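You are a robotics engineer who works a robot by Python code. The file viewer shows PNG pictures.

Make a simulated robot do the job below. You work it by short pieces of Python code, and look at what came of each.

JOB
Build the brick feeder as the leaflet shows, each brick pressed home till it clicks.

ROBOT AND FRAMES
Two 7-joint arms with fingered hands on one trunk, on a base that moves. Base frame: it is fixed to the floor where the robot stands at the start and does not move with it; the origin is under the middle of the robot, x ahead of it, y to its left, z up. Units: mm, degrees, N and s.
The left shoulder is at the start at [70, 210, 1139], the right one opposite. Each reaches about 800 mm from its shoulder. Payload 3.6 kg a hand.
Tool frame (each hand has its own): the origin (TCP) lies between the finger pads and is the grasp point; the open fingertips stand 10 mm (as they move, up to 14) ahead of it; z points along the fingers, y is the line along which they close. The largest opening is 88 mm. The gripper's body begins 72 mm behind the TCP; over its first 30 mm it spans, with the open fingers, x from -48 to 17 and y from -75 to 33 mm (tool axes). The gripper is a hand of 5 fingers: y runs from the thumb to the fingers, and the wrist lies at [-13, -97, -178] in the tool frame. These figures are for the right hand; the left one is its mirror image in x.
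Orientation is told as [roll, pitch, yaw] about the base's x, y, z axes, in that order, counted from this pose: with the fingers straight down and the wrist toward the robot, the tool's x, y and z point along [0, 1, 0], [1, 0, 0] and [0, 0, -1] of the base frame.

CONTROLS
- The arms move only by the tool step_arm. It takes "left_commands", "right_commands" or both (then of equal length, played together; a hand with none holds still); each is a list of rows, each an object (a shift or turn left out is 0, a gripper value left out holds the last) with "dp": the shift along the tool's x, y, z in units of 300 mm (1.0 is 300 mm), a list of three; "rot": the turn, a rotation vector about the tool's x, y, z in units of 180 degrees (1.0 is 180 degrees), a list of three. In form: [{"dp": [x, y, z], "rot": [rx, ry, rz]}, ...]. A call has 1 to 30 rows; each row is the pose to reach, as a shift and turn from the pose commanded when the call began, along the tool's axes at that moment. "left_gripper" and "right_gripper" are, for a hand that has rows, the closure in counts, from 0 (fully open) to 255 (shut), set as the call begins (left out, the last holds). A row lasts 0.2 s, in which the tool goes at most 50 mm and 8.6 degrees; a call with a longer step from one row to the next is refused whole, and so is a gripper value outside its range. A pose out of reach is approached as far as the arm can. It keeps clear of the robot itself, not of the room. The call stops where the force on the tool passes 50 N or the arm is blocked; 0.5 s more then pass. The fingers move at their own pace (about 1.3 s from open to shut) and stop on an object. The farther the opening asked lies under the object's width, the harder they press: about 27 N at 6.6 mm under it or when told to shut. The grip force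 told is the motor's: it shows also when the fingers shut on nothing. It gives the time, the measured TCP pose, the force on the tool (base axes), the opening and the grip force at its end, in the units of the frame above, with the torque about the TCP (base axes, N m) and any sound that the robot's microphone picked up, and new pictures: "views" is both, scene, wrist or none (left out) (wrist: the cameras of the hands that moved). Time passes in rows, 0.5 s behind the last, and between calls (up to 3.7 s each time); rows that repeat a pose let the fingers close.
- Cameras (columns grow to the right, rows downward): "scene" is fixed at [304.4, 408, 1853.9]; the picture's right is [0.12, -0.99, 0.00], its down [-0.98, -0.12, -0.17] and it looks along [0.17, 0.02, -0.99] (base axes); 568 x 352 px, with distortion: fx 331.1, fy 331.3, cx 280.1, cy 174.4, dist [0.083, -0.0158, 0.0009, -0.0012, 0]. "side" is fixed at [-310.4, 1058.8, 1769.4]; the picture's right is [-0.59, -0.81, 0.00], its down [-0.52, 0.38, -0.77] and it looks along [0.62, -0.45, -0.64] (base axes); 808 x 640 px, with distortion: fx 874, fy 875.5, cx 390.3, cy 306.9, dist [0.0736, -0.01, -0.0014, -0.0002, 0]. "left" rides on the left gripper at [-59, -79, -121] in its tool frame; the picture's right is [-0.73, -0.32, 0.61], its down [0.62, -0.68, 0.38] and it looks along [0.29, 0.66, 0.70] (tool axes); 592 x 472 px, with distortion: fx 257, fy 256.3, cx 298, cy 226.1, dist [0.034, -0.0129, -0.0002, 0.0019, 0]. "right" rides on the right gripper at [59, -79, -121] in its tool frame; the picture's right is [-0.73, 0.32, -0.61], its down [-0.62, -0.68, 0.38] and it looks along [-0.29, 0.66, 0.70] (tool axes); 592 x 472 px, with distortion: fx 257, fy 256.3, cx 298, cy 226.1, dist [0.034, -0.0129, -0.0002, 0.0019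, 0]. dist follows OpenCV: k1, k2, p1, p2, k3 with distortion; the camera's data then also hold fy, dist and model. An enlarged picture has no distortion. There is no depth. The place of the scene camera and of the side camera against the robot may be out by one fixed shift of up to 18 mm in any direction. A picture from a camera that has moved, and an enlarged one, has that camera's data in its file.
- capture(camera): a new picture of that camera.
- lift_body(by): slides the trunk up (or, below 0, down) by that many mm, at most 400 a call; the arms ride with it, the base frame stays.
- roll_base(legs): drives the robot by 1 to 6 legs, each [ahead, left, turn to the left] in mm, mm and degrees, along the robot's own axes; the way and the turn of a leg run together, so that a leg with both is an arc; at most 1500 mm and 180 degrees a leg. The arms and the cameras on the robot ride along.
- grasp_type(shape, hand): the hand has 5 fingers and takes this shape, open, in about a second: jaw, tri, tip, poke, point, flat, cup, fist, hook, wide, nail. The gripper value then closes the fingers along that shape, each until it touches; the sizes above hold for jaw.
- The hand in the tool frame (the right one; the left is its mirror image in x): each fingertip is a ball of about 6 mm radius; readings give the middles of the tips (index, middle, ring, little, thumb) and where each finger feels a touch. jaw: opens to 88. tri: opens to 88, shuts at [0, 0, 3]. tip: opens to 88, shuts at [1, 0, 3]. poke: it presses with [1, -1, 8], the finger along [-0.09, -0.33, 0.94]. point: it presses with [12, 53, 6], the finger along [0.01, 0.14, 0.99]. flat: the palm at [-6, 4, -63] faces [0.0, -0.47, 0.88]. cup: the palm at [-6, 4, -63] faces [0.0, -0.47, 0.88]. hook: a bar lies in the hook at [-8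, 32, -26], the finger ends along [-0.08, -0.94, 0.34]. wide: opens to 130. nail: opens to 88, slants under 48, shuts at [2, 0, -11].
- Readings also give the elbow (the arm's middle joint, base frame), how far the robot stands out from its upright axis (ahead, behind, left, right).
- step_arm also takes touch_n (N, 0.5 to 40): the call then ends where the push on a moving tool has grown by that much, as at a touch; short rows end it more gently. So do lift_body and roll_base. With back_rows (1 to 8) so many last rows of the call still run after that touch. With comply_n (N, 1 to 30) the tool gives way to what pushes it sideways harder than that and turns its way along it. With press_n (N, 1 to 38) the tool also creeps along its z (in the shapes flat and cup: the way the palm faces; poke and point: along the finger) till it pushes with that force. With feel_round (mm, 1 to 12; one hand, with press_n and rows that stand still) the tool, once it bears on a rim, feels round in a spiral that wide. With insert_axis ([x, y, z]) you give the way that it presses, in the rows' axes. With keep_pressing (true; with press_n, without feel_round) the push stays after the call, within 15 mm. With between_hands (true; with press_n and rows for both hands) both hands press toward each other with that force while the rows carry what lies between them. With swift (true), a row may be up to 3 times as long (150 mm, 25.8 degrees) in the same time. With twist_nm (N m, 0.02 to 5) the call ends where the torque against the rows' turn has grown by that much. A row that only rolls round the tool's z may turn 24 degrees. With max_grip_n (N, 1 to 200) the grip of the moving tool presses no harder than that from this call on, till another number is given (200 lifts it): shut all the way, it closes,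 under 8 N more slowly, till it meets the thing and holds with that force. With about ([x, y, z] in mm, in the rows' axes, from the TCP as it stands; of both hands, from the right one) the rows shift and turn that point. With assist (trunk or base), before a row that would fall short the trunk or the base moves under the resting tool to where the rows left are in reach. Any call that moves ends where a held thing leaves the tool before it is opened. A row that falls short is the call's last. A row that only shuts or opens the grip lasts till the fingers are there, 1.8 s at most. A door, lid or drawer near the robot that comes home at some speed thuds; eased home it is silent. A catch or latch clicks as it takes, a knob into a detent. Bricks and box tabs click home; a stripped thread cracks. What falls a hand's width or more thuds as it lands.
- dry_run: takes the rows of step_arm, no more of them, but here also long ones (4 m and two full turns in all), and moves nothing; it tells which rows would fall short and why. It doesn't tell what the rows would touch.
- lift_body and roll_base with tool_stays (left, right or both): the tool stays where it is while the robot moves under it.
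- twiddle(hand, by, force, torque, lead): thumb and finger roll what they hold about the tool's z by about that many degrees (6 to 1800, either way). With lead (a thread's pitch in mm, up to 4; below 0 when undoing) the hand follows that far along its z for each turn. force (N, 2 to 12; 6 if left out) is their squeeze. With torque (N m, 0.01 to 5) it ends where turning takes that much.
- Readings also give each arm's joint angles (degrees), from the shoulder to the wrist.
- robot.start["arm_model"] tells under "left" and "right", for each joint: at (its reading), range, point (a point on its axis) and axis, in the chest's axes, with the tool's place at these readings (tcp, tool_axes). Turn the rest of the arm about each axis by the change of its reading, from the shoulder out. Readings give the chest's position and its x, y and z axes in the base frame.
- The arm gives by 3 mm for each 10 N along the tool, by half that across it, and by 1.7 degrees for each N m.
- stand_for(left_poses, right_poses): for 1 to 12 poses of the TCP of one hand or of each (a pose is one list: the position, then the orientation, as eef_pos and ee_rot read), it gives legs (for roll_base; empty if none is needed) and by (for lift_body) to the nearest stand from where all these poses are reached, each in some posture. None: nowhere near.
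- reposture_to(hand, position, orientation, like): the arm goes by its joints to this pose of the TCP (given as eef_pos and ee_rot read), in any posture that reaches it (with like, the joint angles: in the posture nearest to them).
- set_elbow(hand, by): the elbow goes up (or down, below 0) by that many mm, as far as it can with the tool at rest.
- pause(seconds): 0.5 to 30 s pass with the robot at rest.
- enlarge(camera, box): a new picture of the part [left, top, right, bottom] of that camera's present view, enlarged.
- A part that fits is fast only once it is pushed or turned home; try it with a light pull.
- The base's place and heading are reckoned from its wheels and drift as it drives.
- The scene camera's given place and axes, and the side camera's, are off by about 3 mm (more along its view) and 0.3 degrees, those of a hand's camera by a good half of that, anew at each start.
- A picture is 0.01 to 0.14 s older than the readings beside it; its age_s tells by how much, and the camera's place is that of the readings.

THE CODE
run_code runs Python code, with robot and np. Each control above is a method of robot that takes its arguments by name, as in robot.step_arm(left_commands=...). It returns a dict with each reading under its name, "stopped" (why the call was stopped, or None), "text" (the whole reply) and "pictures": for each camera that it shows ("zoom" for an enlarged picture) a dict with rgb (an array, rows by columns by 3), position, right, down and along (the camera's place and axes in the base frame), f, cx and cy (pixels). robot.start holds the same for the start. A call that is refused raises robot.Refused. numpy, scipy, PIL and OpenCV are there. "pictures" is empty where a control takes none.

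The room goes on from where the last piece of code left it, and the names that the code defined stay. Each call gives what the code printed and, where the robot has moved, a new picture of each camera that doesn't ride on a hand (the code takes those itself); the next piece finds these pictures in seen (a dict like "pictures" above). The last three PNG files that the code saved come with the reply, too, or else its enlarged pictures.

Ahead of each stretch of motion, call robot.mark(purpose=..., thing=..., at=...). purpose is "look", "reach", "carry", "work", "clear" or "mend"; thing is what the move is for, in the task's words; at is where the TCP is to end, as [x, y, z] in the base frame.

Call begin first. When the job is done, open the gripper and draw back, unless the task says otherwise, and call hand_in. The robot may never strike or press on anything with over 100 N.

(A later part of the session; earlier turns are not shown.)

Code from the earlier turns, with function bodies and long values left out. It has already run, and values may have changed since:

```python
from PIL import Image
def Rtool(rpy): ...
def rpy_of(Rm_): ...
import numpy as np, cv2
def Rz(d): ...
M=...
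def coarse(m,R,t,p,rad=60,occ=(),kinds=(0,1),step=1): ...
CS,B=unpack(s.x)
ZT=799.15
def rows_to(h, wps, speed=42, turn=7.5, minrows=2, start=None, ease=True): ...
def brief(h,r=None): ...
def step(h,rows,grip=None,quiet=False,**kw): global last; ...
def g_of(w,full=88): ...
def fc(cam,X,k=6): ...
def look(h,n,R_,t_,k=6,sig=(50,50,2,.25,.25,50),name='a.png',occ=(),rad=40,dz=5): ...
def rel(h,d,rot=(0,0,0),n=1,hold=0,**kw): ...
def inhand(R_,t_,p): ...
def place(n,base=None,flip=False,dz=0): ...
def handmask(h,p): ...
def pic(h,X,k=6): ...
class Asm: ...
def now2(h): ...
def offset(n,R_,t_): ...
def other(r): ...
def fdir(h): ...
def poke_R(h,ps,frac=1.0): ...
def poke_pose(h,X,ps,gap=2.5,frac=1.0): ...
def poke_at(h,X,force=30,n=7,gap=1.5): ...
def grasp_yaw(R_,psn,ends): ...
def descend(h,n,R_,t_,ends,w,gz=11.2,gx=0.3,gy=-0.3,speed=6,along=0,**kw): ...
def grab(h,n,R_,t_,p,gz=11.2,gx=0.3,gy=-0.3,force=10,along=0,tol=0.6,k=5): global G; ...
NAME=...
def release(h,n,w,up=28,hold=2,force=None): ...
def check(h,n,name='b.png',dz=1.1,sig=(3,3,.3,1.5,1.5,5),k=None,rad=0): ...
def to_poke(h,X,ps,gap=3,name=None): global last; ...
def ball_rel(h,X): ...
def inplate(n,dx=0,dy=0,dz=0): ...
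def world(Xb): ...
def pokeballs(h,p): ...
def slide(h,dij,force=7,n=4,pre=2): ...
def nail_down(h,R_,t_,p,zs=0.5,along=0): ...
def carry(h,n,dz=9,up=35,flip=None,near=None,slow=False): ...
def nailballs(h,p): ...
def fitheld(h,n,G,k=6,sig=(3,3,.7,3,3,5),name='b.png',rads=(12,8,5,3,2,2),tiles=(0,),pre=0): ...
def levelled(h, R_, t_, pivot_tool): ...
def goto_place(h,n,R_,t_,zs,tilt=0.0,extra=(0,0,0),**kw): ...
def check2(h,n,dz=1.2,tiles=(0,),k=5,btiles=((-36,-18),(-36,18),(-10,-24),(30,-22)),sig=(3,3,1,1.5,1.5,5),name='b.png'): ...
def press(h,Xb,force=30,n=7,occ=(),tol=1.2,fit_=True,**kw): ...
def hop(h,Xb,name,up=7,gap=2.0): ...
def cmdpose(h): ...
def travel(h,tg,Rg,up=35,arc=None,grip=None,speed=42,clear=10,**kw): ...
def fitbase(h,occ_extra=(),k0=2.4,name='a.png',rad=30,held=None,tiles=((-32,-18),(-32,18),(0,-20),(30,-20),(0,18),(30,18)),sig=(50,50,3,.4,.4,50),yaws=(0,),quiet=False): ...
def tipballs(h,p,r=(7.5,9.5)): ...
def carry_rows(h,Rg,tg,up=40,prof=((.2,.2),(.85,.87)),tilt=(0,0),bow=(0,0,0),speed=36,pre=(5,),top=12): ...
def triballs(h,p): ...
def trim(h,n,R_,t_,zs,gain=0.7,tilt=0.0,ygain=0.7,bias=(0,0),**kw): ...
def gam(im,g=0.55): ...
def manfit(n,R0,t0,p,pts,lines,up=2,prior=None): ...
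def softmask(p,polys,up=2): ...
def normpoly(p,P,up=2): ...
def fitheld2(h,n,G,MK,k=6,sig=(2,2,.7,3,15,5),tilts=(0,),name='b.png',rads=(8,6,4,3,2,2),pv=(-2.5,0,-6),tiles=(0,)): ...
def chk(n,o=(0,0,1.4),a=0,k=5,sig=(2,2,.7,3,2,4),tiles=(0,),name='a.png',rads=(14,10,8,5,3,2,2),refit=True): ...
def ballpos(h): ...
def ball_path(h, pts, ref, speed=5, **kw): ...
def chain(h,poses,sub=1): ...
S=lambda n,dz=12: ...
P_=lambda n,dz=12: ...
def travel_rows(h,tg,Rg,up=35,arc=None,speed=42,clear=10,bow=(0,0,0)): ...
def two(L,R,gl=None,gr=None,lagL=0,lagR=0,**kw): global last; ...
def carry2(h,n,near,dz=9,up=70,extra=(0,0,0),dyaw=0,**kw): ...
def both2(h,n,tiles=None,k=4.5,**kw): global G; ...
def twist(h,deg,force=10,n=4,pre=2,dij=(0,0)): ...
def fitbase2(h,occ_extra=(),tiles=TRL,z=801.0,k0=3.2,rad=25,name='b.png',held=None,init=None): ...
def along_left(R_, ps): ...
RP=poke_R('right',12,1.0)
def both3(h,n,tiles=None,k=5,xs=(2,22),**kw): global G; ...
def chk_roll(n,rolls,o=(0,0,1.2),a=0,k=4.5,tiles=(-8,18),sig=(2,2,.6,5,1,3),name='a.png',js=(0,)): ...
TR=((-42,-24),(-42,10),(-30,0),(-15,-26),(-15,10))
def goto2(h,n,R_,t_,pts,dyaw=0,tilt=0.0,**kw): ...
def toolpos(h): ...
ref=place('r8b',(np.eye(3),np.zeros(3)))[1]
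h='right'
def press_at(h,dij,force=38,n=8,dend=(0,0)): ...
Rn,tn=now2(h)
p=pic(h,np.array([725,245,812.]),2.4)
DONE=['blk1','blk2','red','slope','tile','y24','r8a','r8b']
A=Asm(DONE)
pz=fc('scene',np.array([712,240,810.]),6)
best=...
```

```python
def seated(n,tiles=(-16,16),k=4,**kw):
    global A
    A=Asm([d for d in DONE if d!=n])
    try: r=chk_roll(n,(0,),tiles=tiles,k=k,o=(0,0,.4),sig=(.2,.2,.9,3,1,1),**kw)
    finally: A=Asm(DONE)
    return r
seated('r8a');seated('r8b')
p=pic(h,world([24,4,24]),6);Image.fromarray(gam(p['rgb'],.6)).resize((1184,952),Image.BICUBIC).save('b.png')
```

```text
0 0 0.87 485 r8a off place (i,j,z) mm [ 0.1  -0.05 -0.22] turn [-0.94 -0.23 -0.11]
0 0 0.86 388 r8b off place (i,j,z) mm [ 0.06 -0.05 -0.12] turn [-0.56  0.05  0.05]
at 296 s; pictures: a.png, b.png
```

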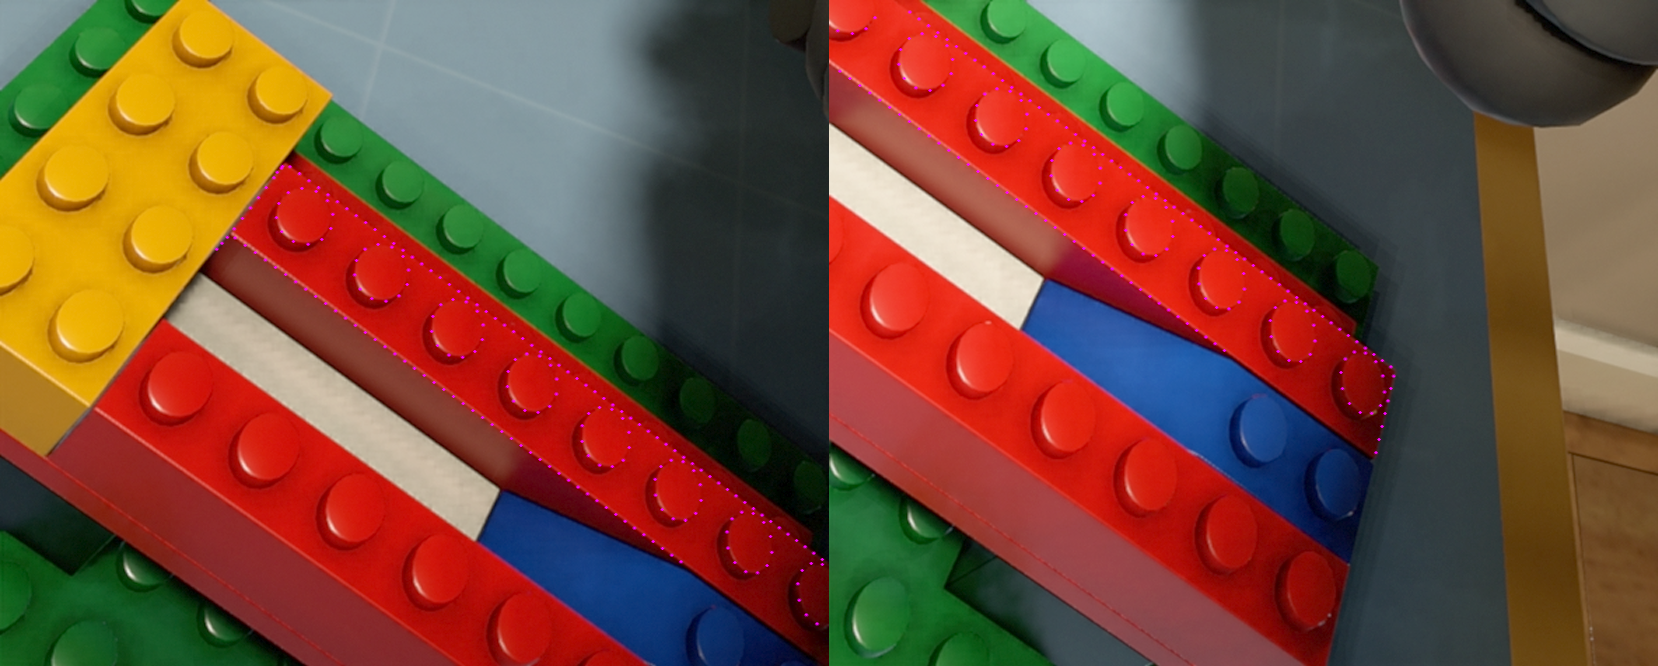

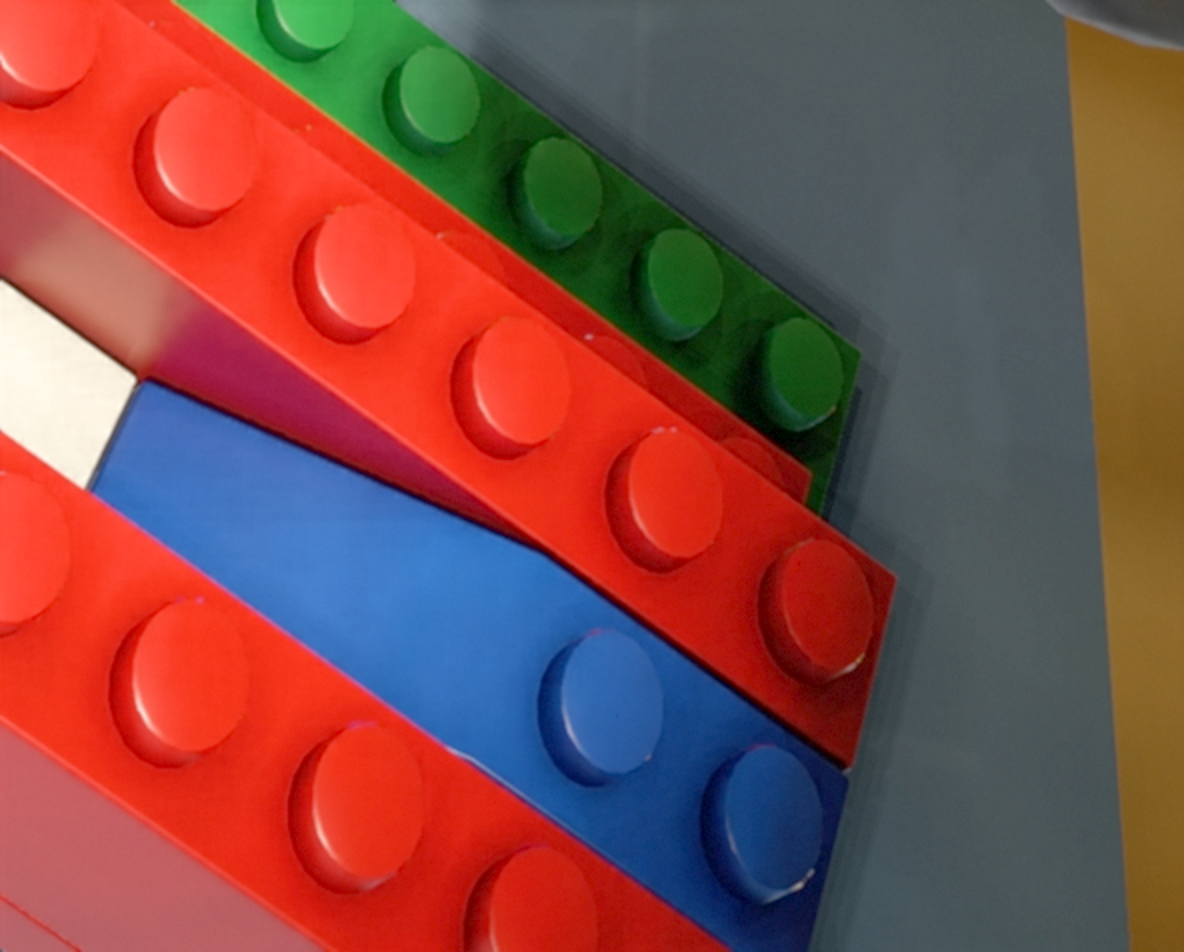

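```python
refp=np.array([32.,-8,25.6])
robot.mark(purpose='mend',thing='base plate with the build',at=[741,243,832])
b=ballpos(h)-refp;print(b)
r=ball_path(h,[(b[0]*.5,b[1]*.5,16),(0,0,12),(0,0,6.6)],refp,speed=14,quiet=True)
fitbase2(h,tiles=TR,name='a.png');print(ballpos(h)-refp);brief(h)
```

```text
[-32.05  57.43  21.66]
base [704.22 234.62 800.42] 1.42 tilt [0.08 0.37] {'n': 4820, 'inl': 0.77, 'sd': array([0.07, 0.03, 0.06, 0.05, 0.06, 0.05])}
[ 0.3  -1.1   6.88]
t 298.2 stop None pos [695.7, 199.3, 835.9] rot [5.3, -19.3, 8.4] F [-0.3, 0.2, 1.1] M [-0.01, 0.03, -0.01] gap 0.1 grip 0.1
  tips [[2.4, -0.2, 2.1], [-7.5, -3.1, -40.1], [-20.6, -5.7, -45.8], [-30.6, -7.7, -52.6], [4.9, -2.2, -33.6]] q [68.1, 45.6, -107.7, 118.3, 0.2, -77.6, 112.3]
   right_touch [[2.1, 2.0, 9.0], None, None, None, None]
   right joints allow a turn about the tool's z of [0.0, -350.0]
at 298 s; pictures: scene, side, a.png
```

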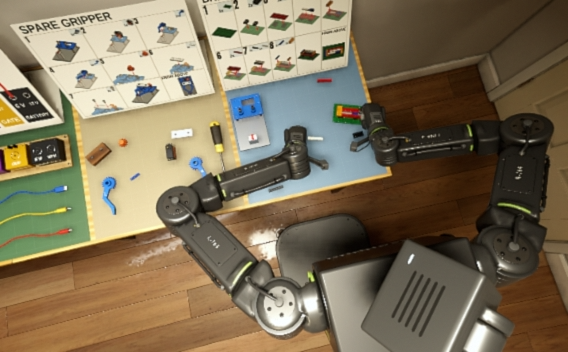

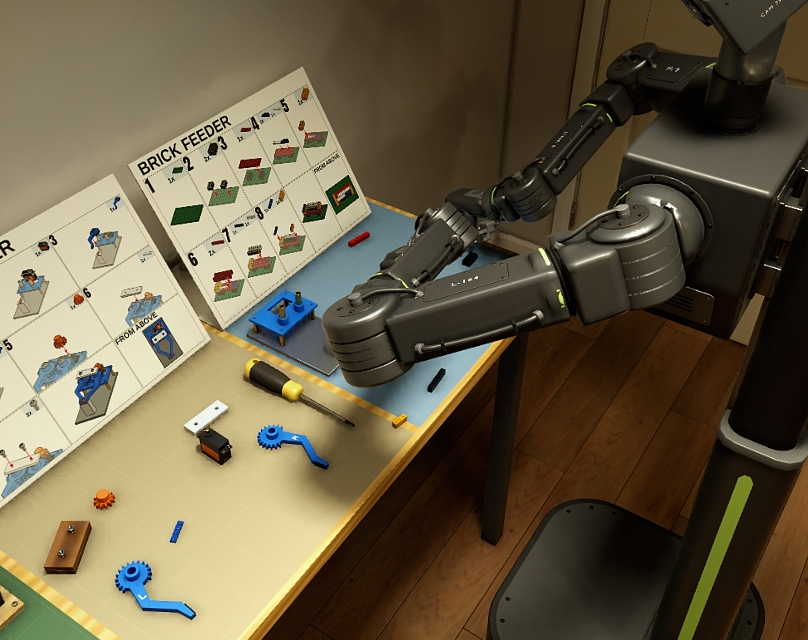

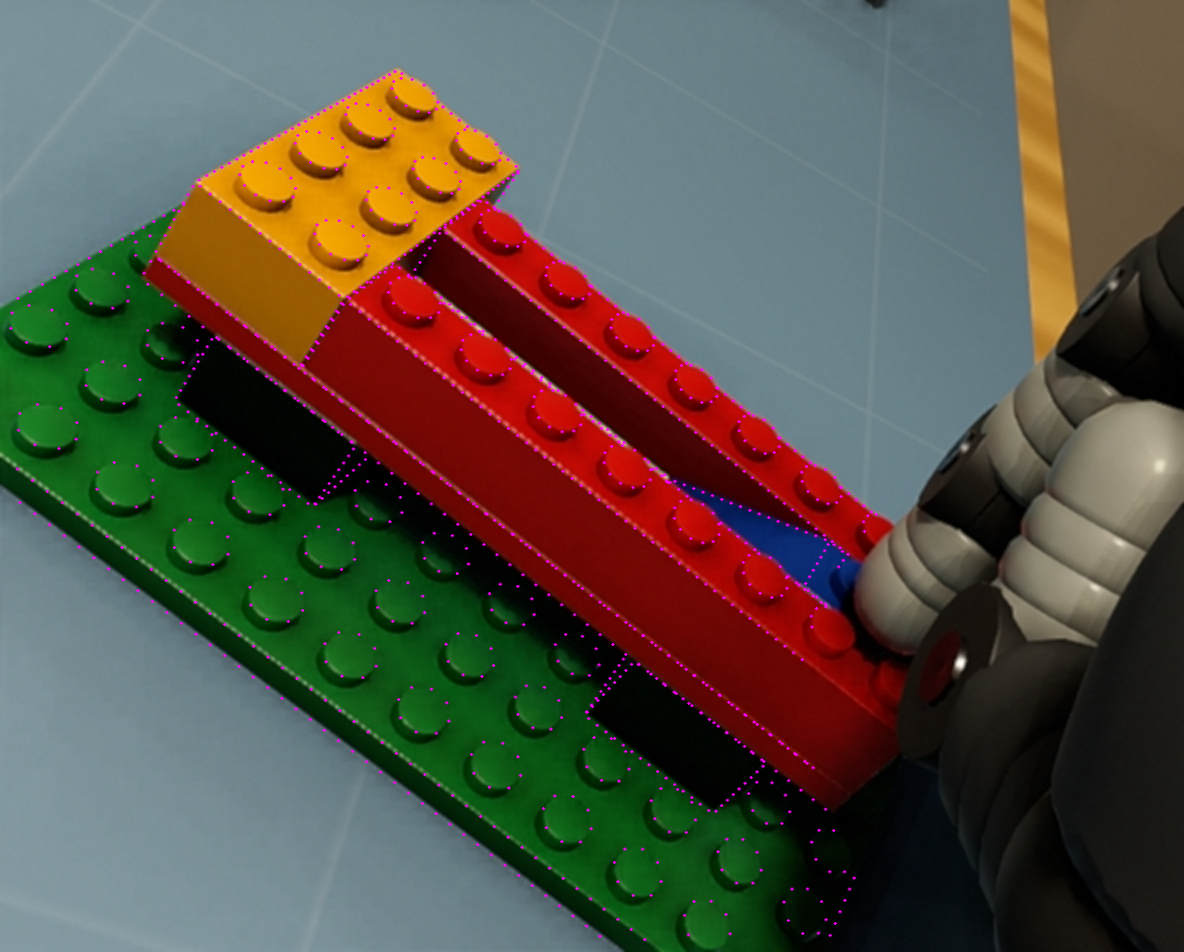

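```python
Rn,tn=now2(h)
rows=[dict(dp=[0,0,0])]*2+rows_to(h,[(tn+[44,42,0],Rz(5)@Rn)],start=(Rn,tn),speed=10)
r=step(h,rows,press_n=2.5,insert_axis=(Rn.T@[0,0,-1.]).tolist())
Rb,tb=B['base'];best=None;pz=fc('scene',tb+[40,40,10],6)
for a in(0,4,8,12,16,20):
    t1,s_=coarse(A,Rz(a-90),np.r_[tb[:2]+[38,40],ZT],pz,rad=70)
    if best is None or s_>best[0]:best=(s_,a,t1)
print(best);B['base']=(Rz(best[1]-90),best[2]+[0,0,1.5])
Rb,tb,p0=fitbase(h,rad=50,yaws=(-3,-1.5,0,1.5,3),k0=2.6,name='a.png',tiles=TR)
```

```text
t 300.9 stop None pos [738.7, 241.8, 833.9] rot [5.1, -19.0, 13.4] F [0.1, -0.9, 2.6] M [0.01, 0.02, 0.04] gap 0.1 grip 0.0
  tips [[2.4, -0.9, 2.2], [-7.5, -3.1, -40.1], [-20.6, -5.7, -45.8], [-30.6, -7.7, -52.6], [4.9, -2.2, -33.6]] q [69.6, 40.1, -104.8, 106.4, 4.2, -66.6, 106.7]
   right_touch [[2.0, -2.5, 6.6], None, None, None, None]
   right joints allow a turn about the tool's z of [20.0, -350.0]
(np.float64(7.273021308223743), 8, array([738.2 , 279.18, 799.12]))
base [738.82 276.3  800.82] 9.23 tilt [0.09 0.42] {'n': 3355, 'inl': 0.8, 'sd': array([0.07, 0.04, 0.06, 0.05, 0.07, 0.06])}
at 301 s; pictures: scene, side, a.png
```

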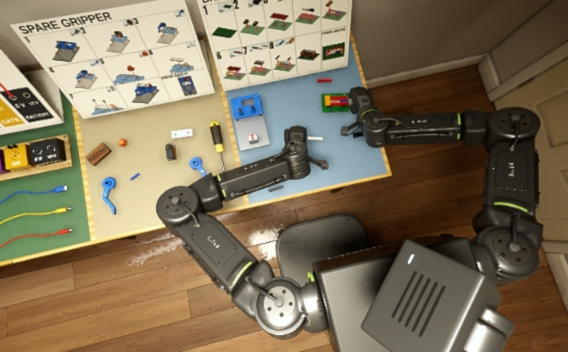

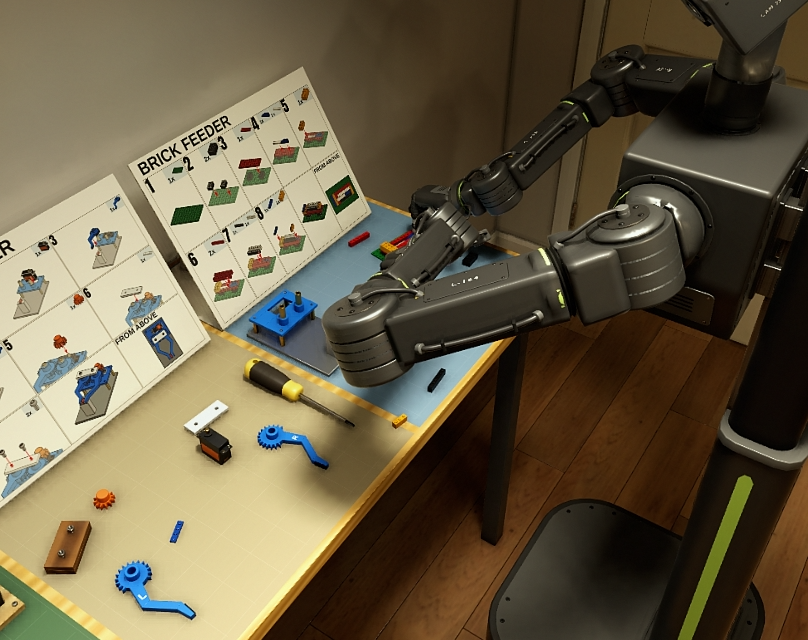

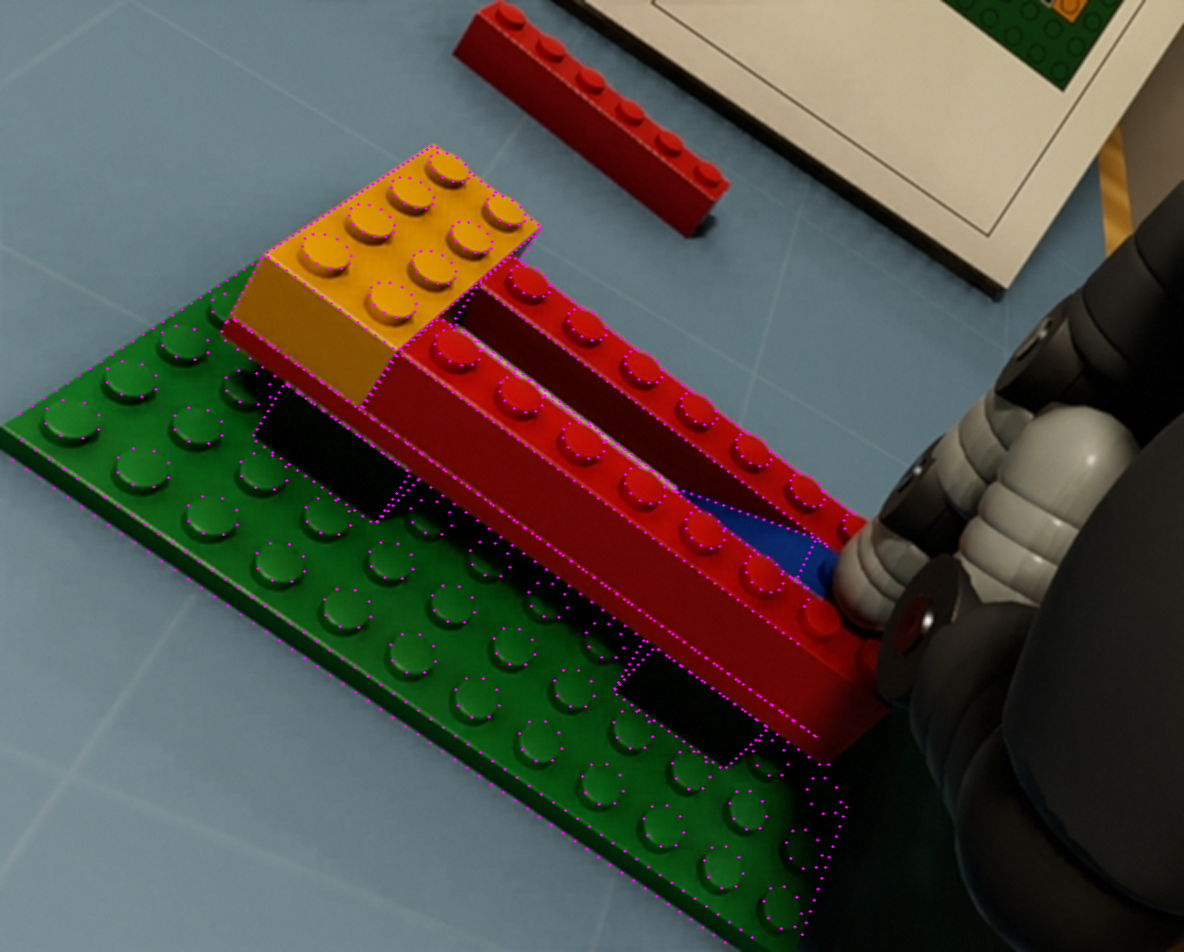

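```python
h='left'
R_,t_,p=look(h,'w6',*B['w6'],k=3.2,rad=40,name='b.png')
PARK=np.array([700.,80,890])
R=travel_rows('right',PARK,RP,up=40,clear=12)
Rn,tn=now2(h);Rg=Rtool([0,0,grasp_yaw(R_,rpy_of(Rn)[2],False)])
tg=t_-Rg@np.array([0,-1.0,23]);L=rows_to('left',[(tg+[-3,4,18],Rg),(tg,Rg)],start=(Rn,tn),speed=14)
robot.mark(purpose='reach',thing=NAME['w6'],at=(tg-[0,0,11]).tolist())
r=two(L,R,gl=g_of(22),lagL=2)
R_,t_,p=look(h,'w6',R_,t_,k=3.8,rad=40)
```

```text
w6 [606.26 332.24 801.43] -86.81 {'x': array([-1.59, -0.11,  2.31,  0.01, -0.05, -0.01]), 'n': 239, 'inl': 0.91, 'sd': array([0.38, 0.09, 0.58, 0.25, 0.24, 0.28])}
  tool [569.95 384.35 859.52] [0.03 0.16 3.36] in tool [-54.18  33.36  57.96] rel yaw -90.17
10 rows
t 304.1 stop None pos [606.5, 331.1, 821.8] rot [0.0, 0.2, 3.4] F [0.1, -0.3, 1.1] M [0.01, -0.02, -0.02] gap 22.6 grip 0.0
  tips [[-7.1, 17.4, 2.9], [8.1, 17.0, 3.1], [20.9, -6.4, -45.7], [30.5, -7.2, -52.7], [0.3, -17.5, 1.1]] q [64.3, 27.2, -95.1, 108.9, 26.5, -70.1, 76.4]
   left joints allow a turn about the tool's z of [50.0, -120.0]
   right joints allow a turn about the tool's z of [20.0, -50.0]
t 304.1 stop None pos [698.4, 80.4, 887.1] rot [5.5, -19.4, 11.1] F [0.6, -0.1, 0.2] M [0.03, 0.03, 0.0] gap 0.1 grip 0.1
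  tips [[2.1, -0.3, 3.1], [-7.5, -3.1, -40.1], [-20.6, -5.7, -45.8], [-30.6, -7.7, -52.6], [4.9, -2.2, -33.6]] q [71.9, 74.3, -106.7, 132.5, -0.6, -61.4, 103.4]
   left joints allow a turn about the tool's z of [50.0, -120.0]
   right joints allow a turn about the tool's z of [20.0, -50.0]
w6 [605.98 332.27 800.87] -86.66 {'x': array([ 0.15,  0.05, -0.56, -0.  ,  0.04,  0.15]), 'n': 152, 'inl': 0.88, 'sd': array([0.53, 0.31, 0.91, 0.24, 0.24, 0.37])}
  tool [606.16 331.58 822.78] [0.01 0.16 3.35] in tool [ 0.69 -0.07 21.91] rel yaw -90.01
at 304 s; pictures: scene, side, b.png, a.png
```

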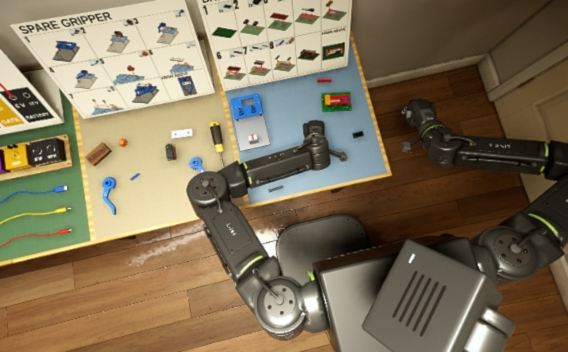

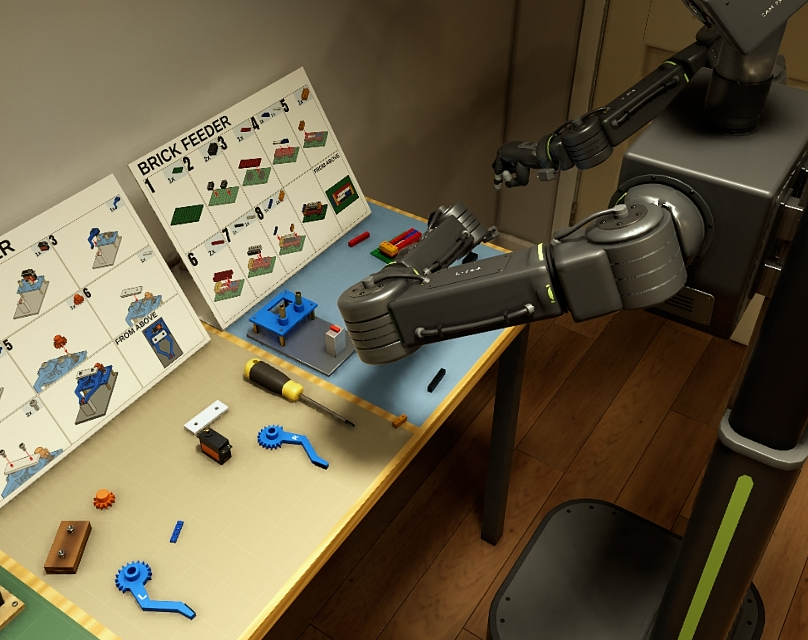

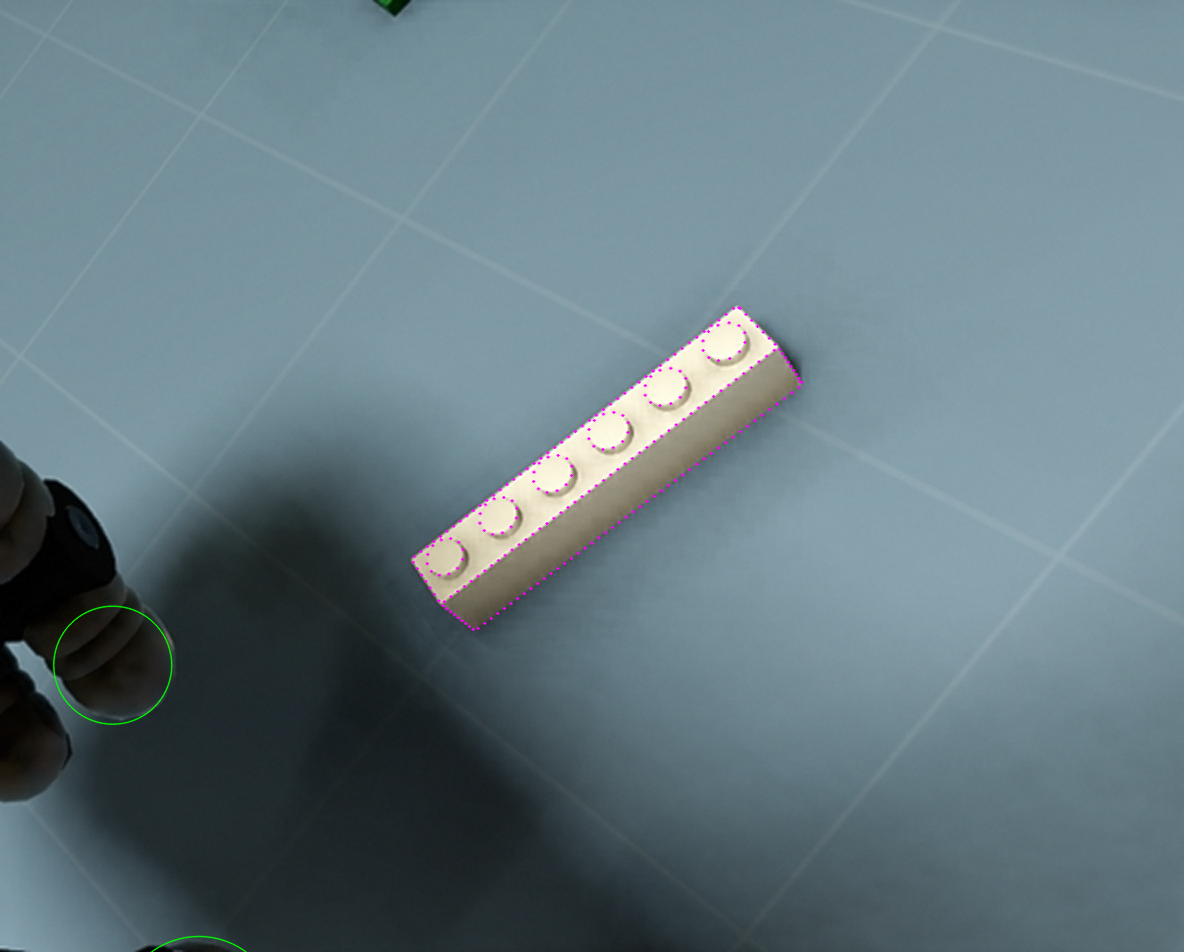

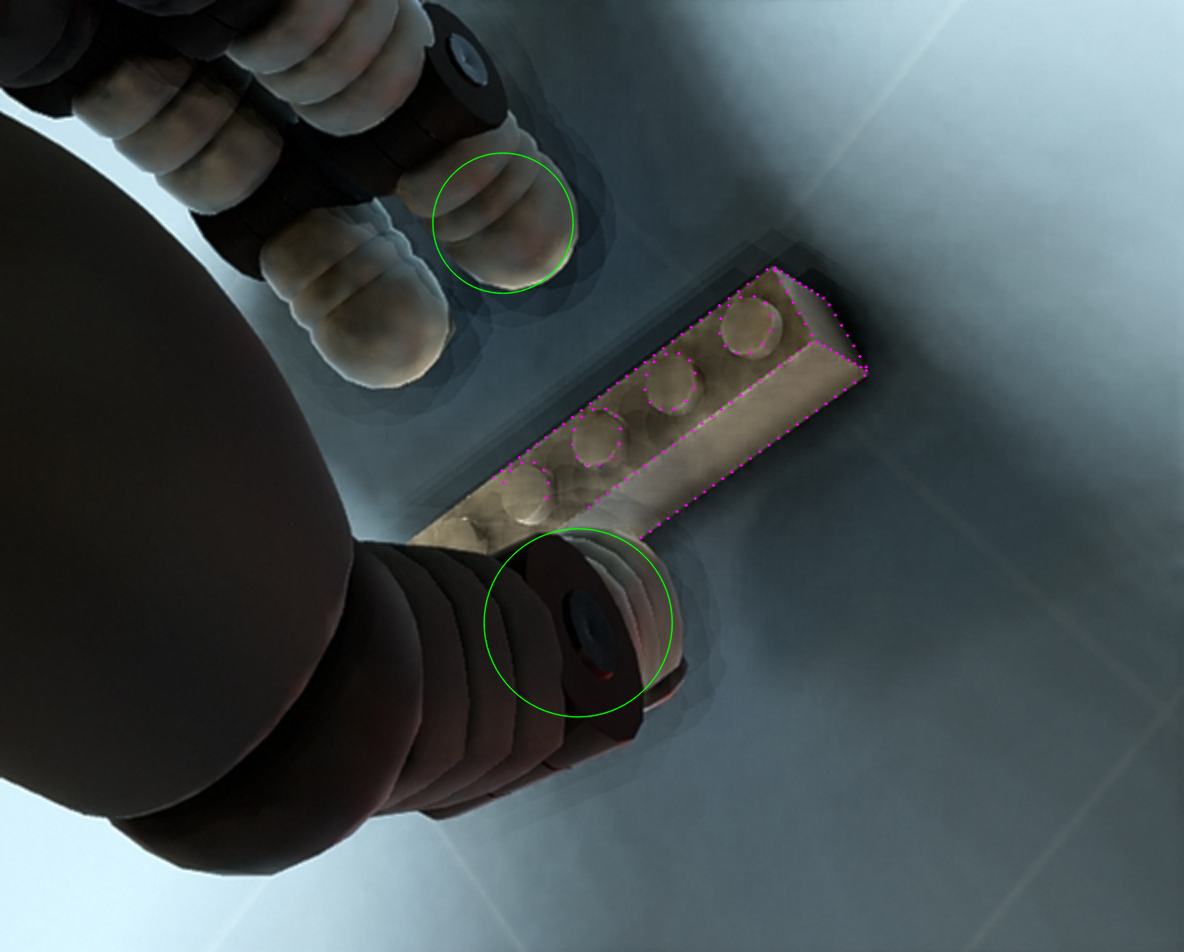

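```python
r=rel(h,[0.7,0.8,10.3],n=3,quiet=True)
R_,t_,p=look(h,'w6',R_,t_,k=3.8,rad=30,name=None)
e=inhand(R_,t_,p)[1];dz_=e[2]-11.6
r=rel(h,[0,0,dz_ if abs(dz_)>.6 else 0],n=1,hold=1 if abs(dz_)>.6 else 0,grip=255,max_grip_n=6)
R_,t_,p=look(h,'w6',R_,t_,k=3.8,sig=(50,50,1,3,3,50),rad=25);G=inhand(R_,t_,p);print(G)
z1=robot.enlarge(camera='side',box=[235,160,375,280])['pictures']['zoom']['rgb'];Image.fromarray(z1).resize((int(z1.shape[1]*1.7),int(z1.shape[0]*1.7)),Image.BICUBIC).save('b.png')
z2=robot.enlarge(camera='scene',box=[262,30,356,82])['pictures']['zoom']['rgb'];Image.fromarray(z2).resize((z2.shape[1]*2,z2.shape[0]*2),Image.BICUBIC).save('c.png')
```

```text
w6 [606.19 333.25 800.47] -86.66 {'x': array([ 0.15, -0.08, -0.4 ,  0.  ,  0.04,  0.  ]), 'n': 147, 'inl': 0.95, 'sd': array([0.52, 0.31, 0.85, 0.24, 0.24, 0.37])}
  tool [607.95 331.81 813.29] [0.05 0.19 3.38] in tool [ 1.53 -1.63 12.82] rel yaw -90.04
t 306.1 stop None pos [609.2, 327.6, 812.0] rot [0.0, 0.2, 3.4] F [-0.4, -0.6, 0.1] M [0.0, -0.01, -0.01] gap 4.9 grip 0.2
  tips [[-7.5, 7.4, 4.3], [8.5, 8.8, 2.5], [20.9, -6.4, -45.7], [30.5, -7.2, -52.7], [-0.2, -11.0, 3.6]] q [63.1, 26.6, -95.5, 107.4, 25.2, -69.1, 76.5]
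   left_touch [[-7.9, 2.0, 3.3], [7.6, 2.5, 3.7], None, None, [0.3, -4.7, 3.0]]
   left joints allow a turn about the tool's z of [50.0, -120.0]
w6 [606.64 332.7  800.18] -89.12 {'x': array([ 0.61,  0.04, -0.29, -0.11,  0.7 , -2.46]), 'n': 119, 'inl': 0.88, 'sd': array([0.52, 0.32, 0.78, 0.91, 0.93, 0.75])}
  tool [607.65 330.64 811.4 ] [0.04 0.03 3.33] in tool [ 2.1  -0.89 11.22] rel yaw -92.45
(array([[-1.  , -0.04,  0.  ],
       [-0.04,  1.  ,  0.01],
       [-0.  ,  0.01, -1.  ]]), array([ 2.1 , -0.89, 11.22]))
at 306 s; pictures: scene, side, a.png, b.png, c.png
```

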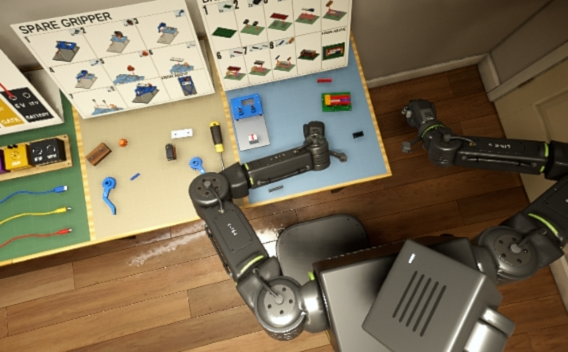

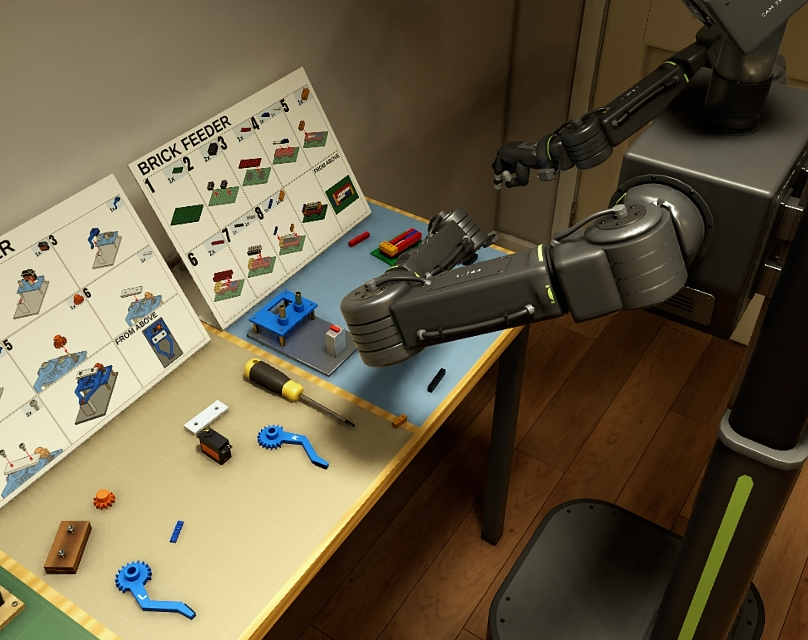

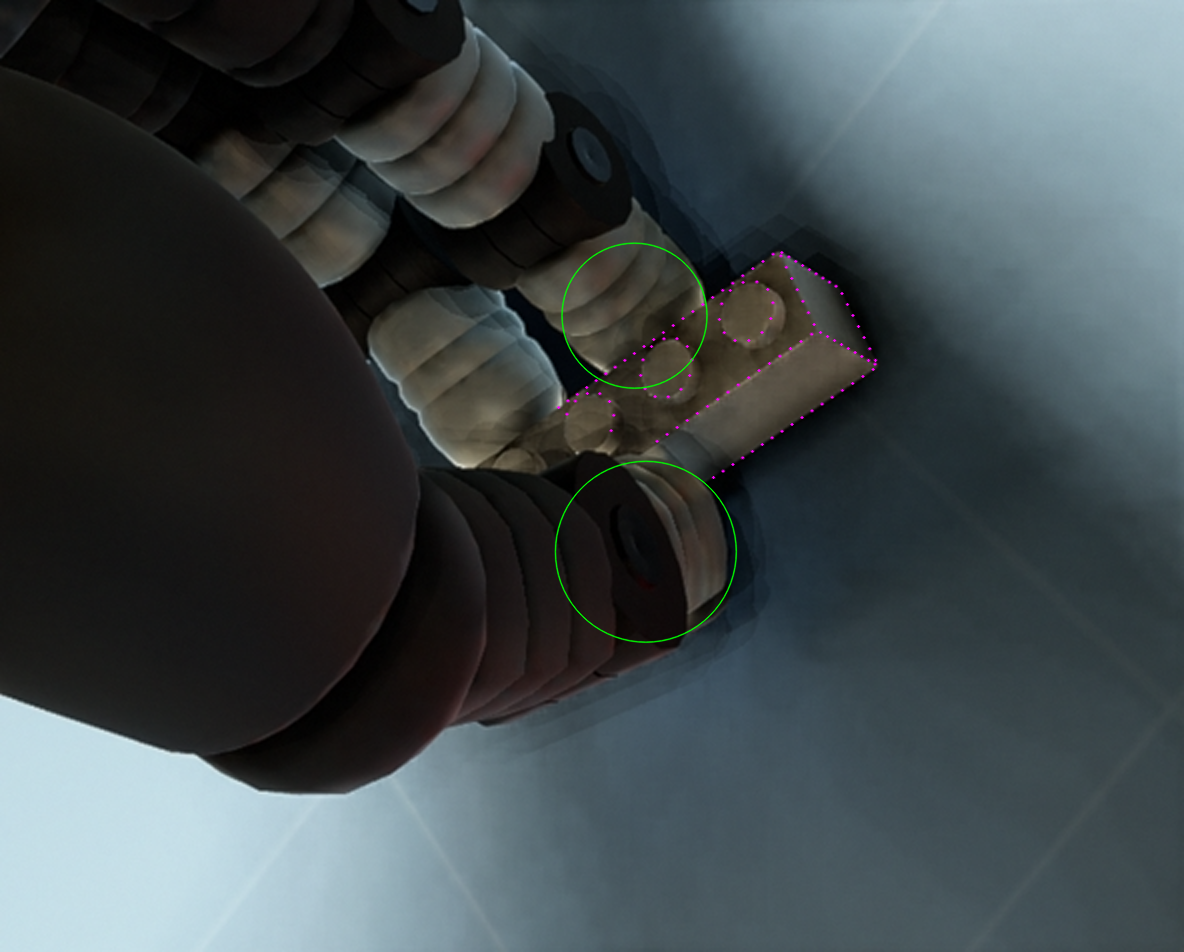

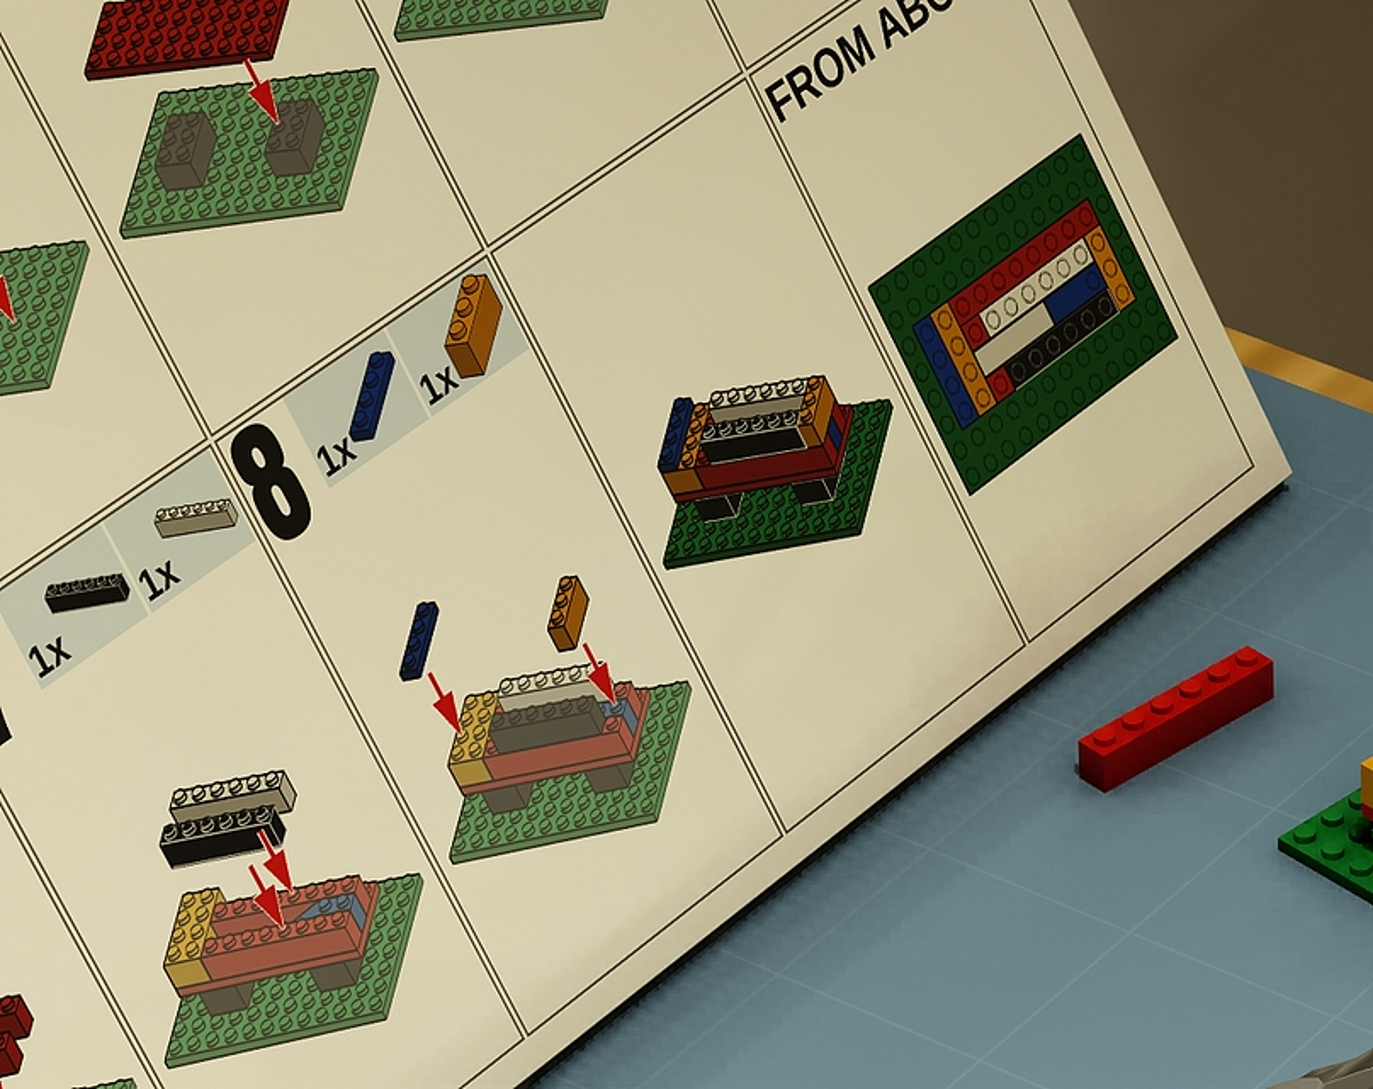

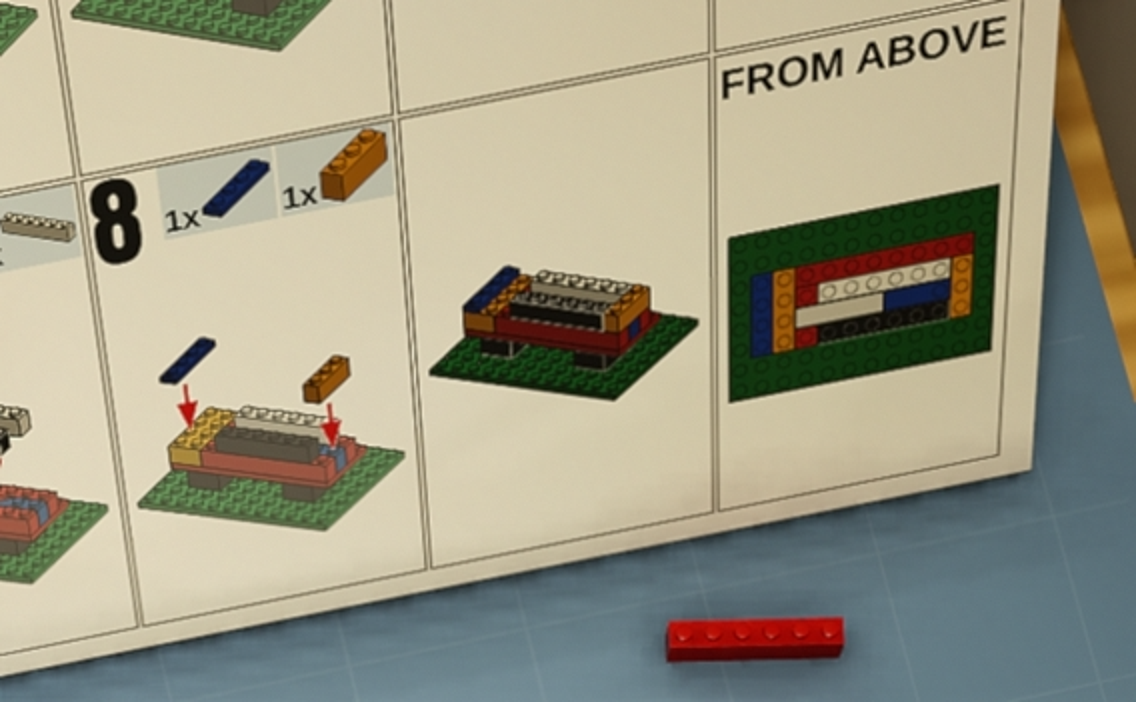

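```python
r=carry2(h,'w6',10,dz=9,up=48,speed=30,pre=(0,0,4,11))
TL=((-20,-26),(0,-24),(30,-22),(40,0),(-30,-8),(20,-8))
Rb,tb,p0=fitbase(h,held=('w6',G),rad=40,tiles=TL)
G,R_,t_=fitheld(h,'w6',G,k=5.5,pre=3.5,tiles=(10,) if G[0][0,0]<0 else (-10,));offset('w6',R_,t_)
```

```text
to [745.4  267.42 846.68] [ 0.    0.   11.68] flip 0
12 rows
t 309.0 stop None pos [746.1, 267.6, 849.0] rot [-0.1, 0.2, 11.5] F [-0.3, 0.0, 0.3] M [-0.03, -0.01, 0.0] gap 3.6 grip 6.2
  tips [[-8.0, 5.7, 4.1], [7.6, 6.4, 3.2], [21.1, -4.1, -53.8], [30.8, -4.9, -59.1], [0.0, -10.3, 2.0]] q [69.2, 0.4, -89.4, 69.3, 35.6, -67.1, 70.0]
   left_touch [[-7.6, 3.1, 3.5], [7.2, 2.4, 3.3], None, None, [-1.5, -6.4, 2.7]]
   left joints allow a turn about the tool's z of [90.0, -50.0]
base [741.03 275.92 801.17] 10.29 tilt [-0.03  0.11] {'n': 5024, 'inl': 0.83, 'sd': array([0.02, 0.03, 0.06, 0.05, 0.05, 0.02])}
w6 in hand [ 2.14 -1.74 11.27] tilt in tool [ -0.33   4.55 -57.12] {'x': array([0.03, 0.09, 0.13, 0.2 , 0.08, 0.19]), 'n': 106, 'inl': 0.86, 'sd': array([0.18, 0.37, 0.57, 0.66, 0.66, 0.6 ])}
w6 off place (i,j,z) mm [-1.8  -1.48 11.54] turn [-4.63  0.19 -1.48]
at 309 s; pictures: scene, side, a.png, b.png
```

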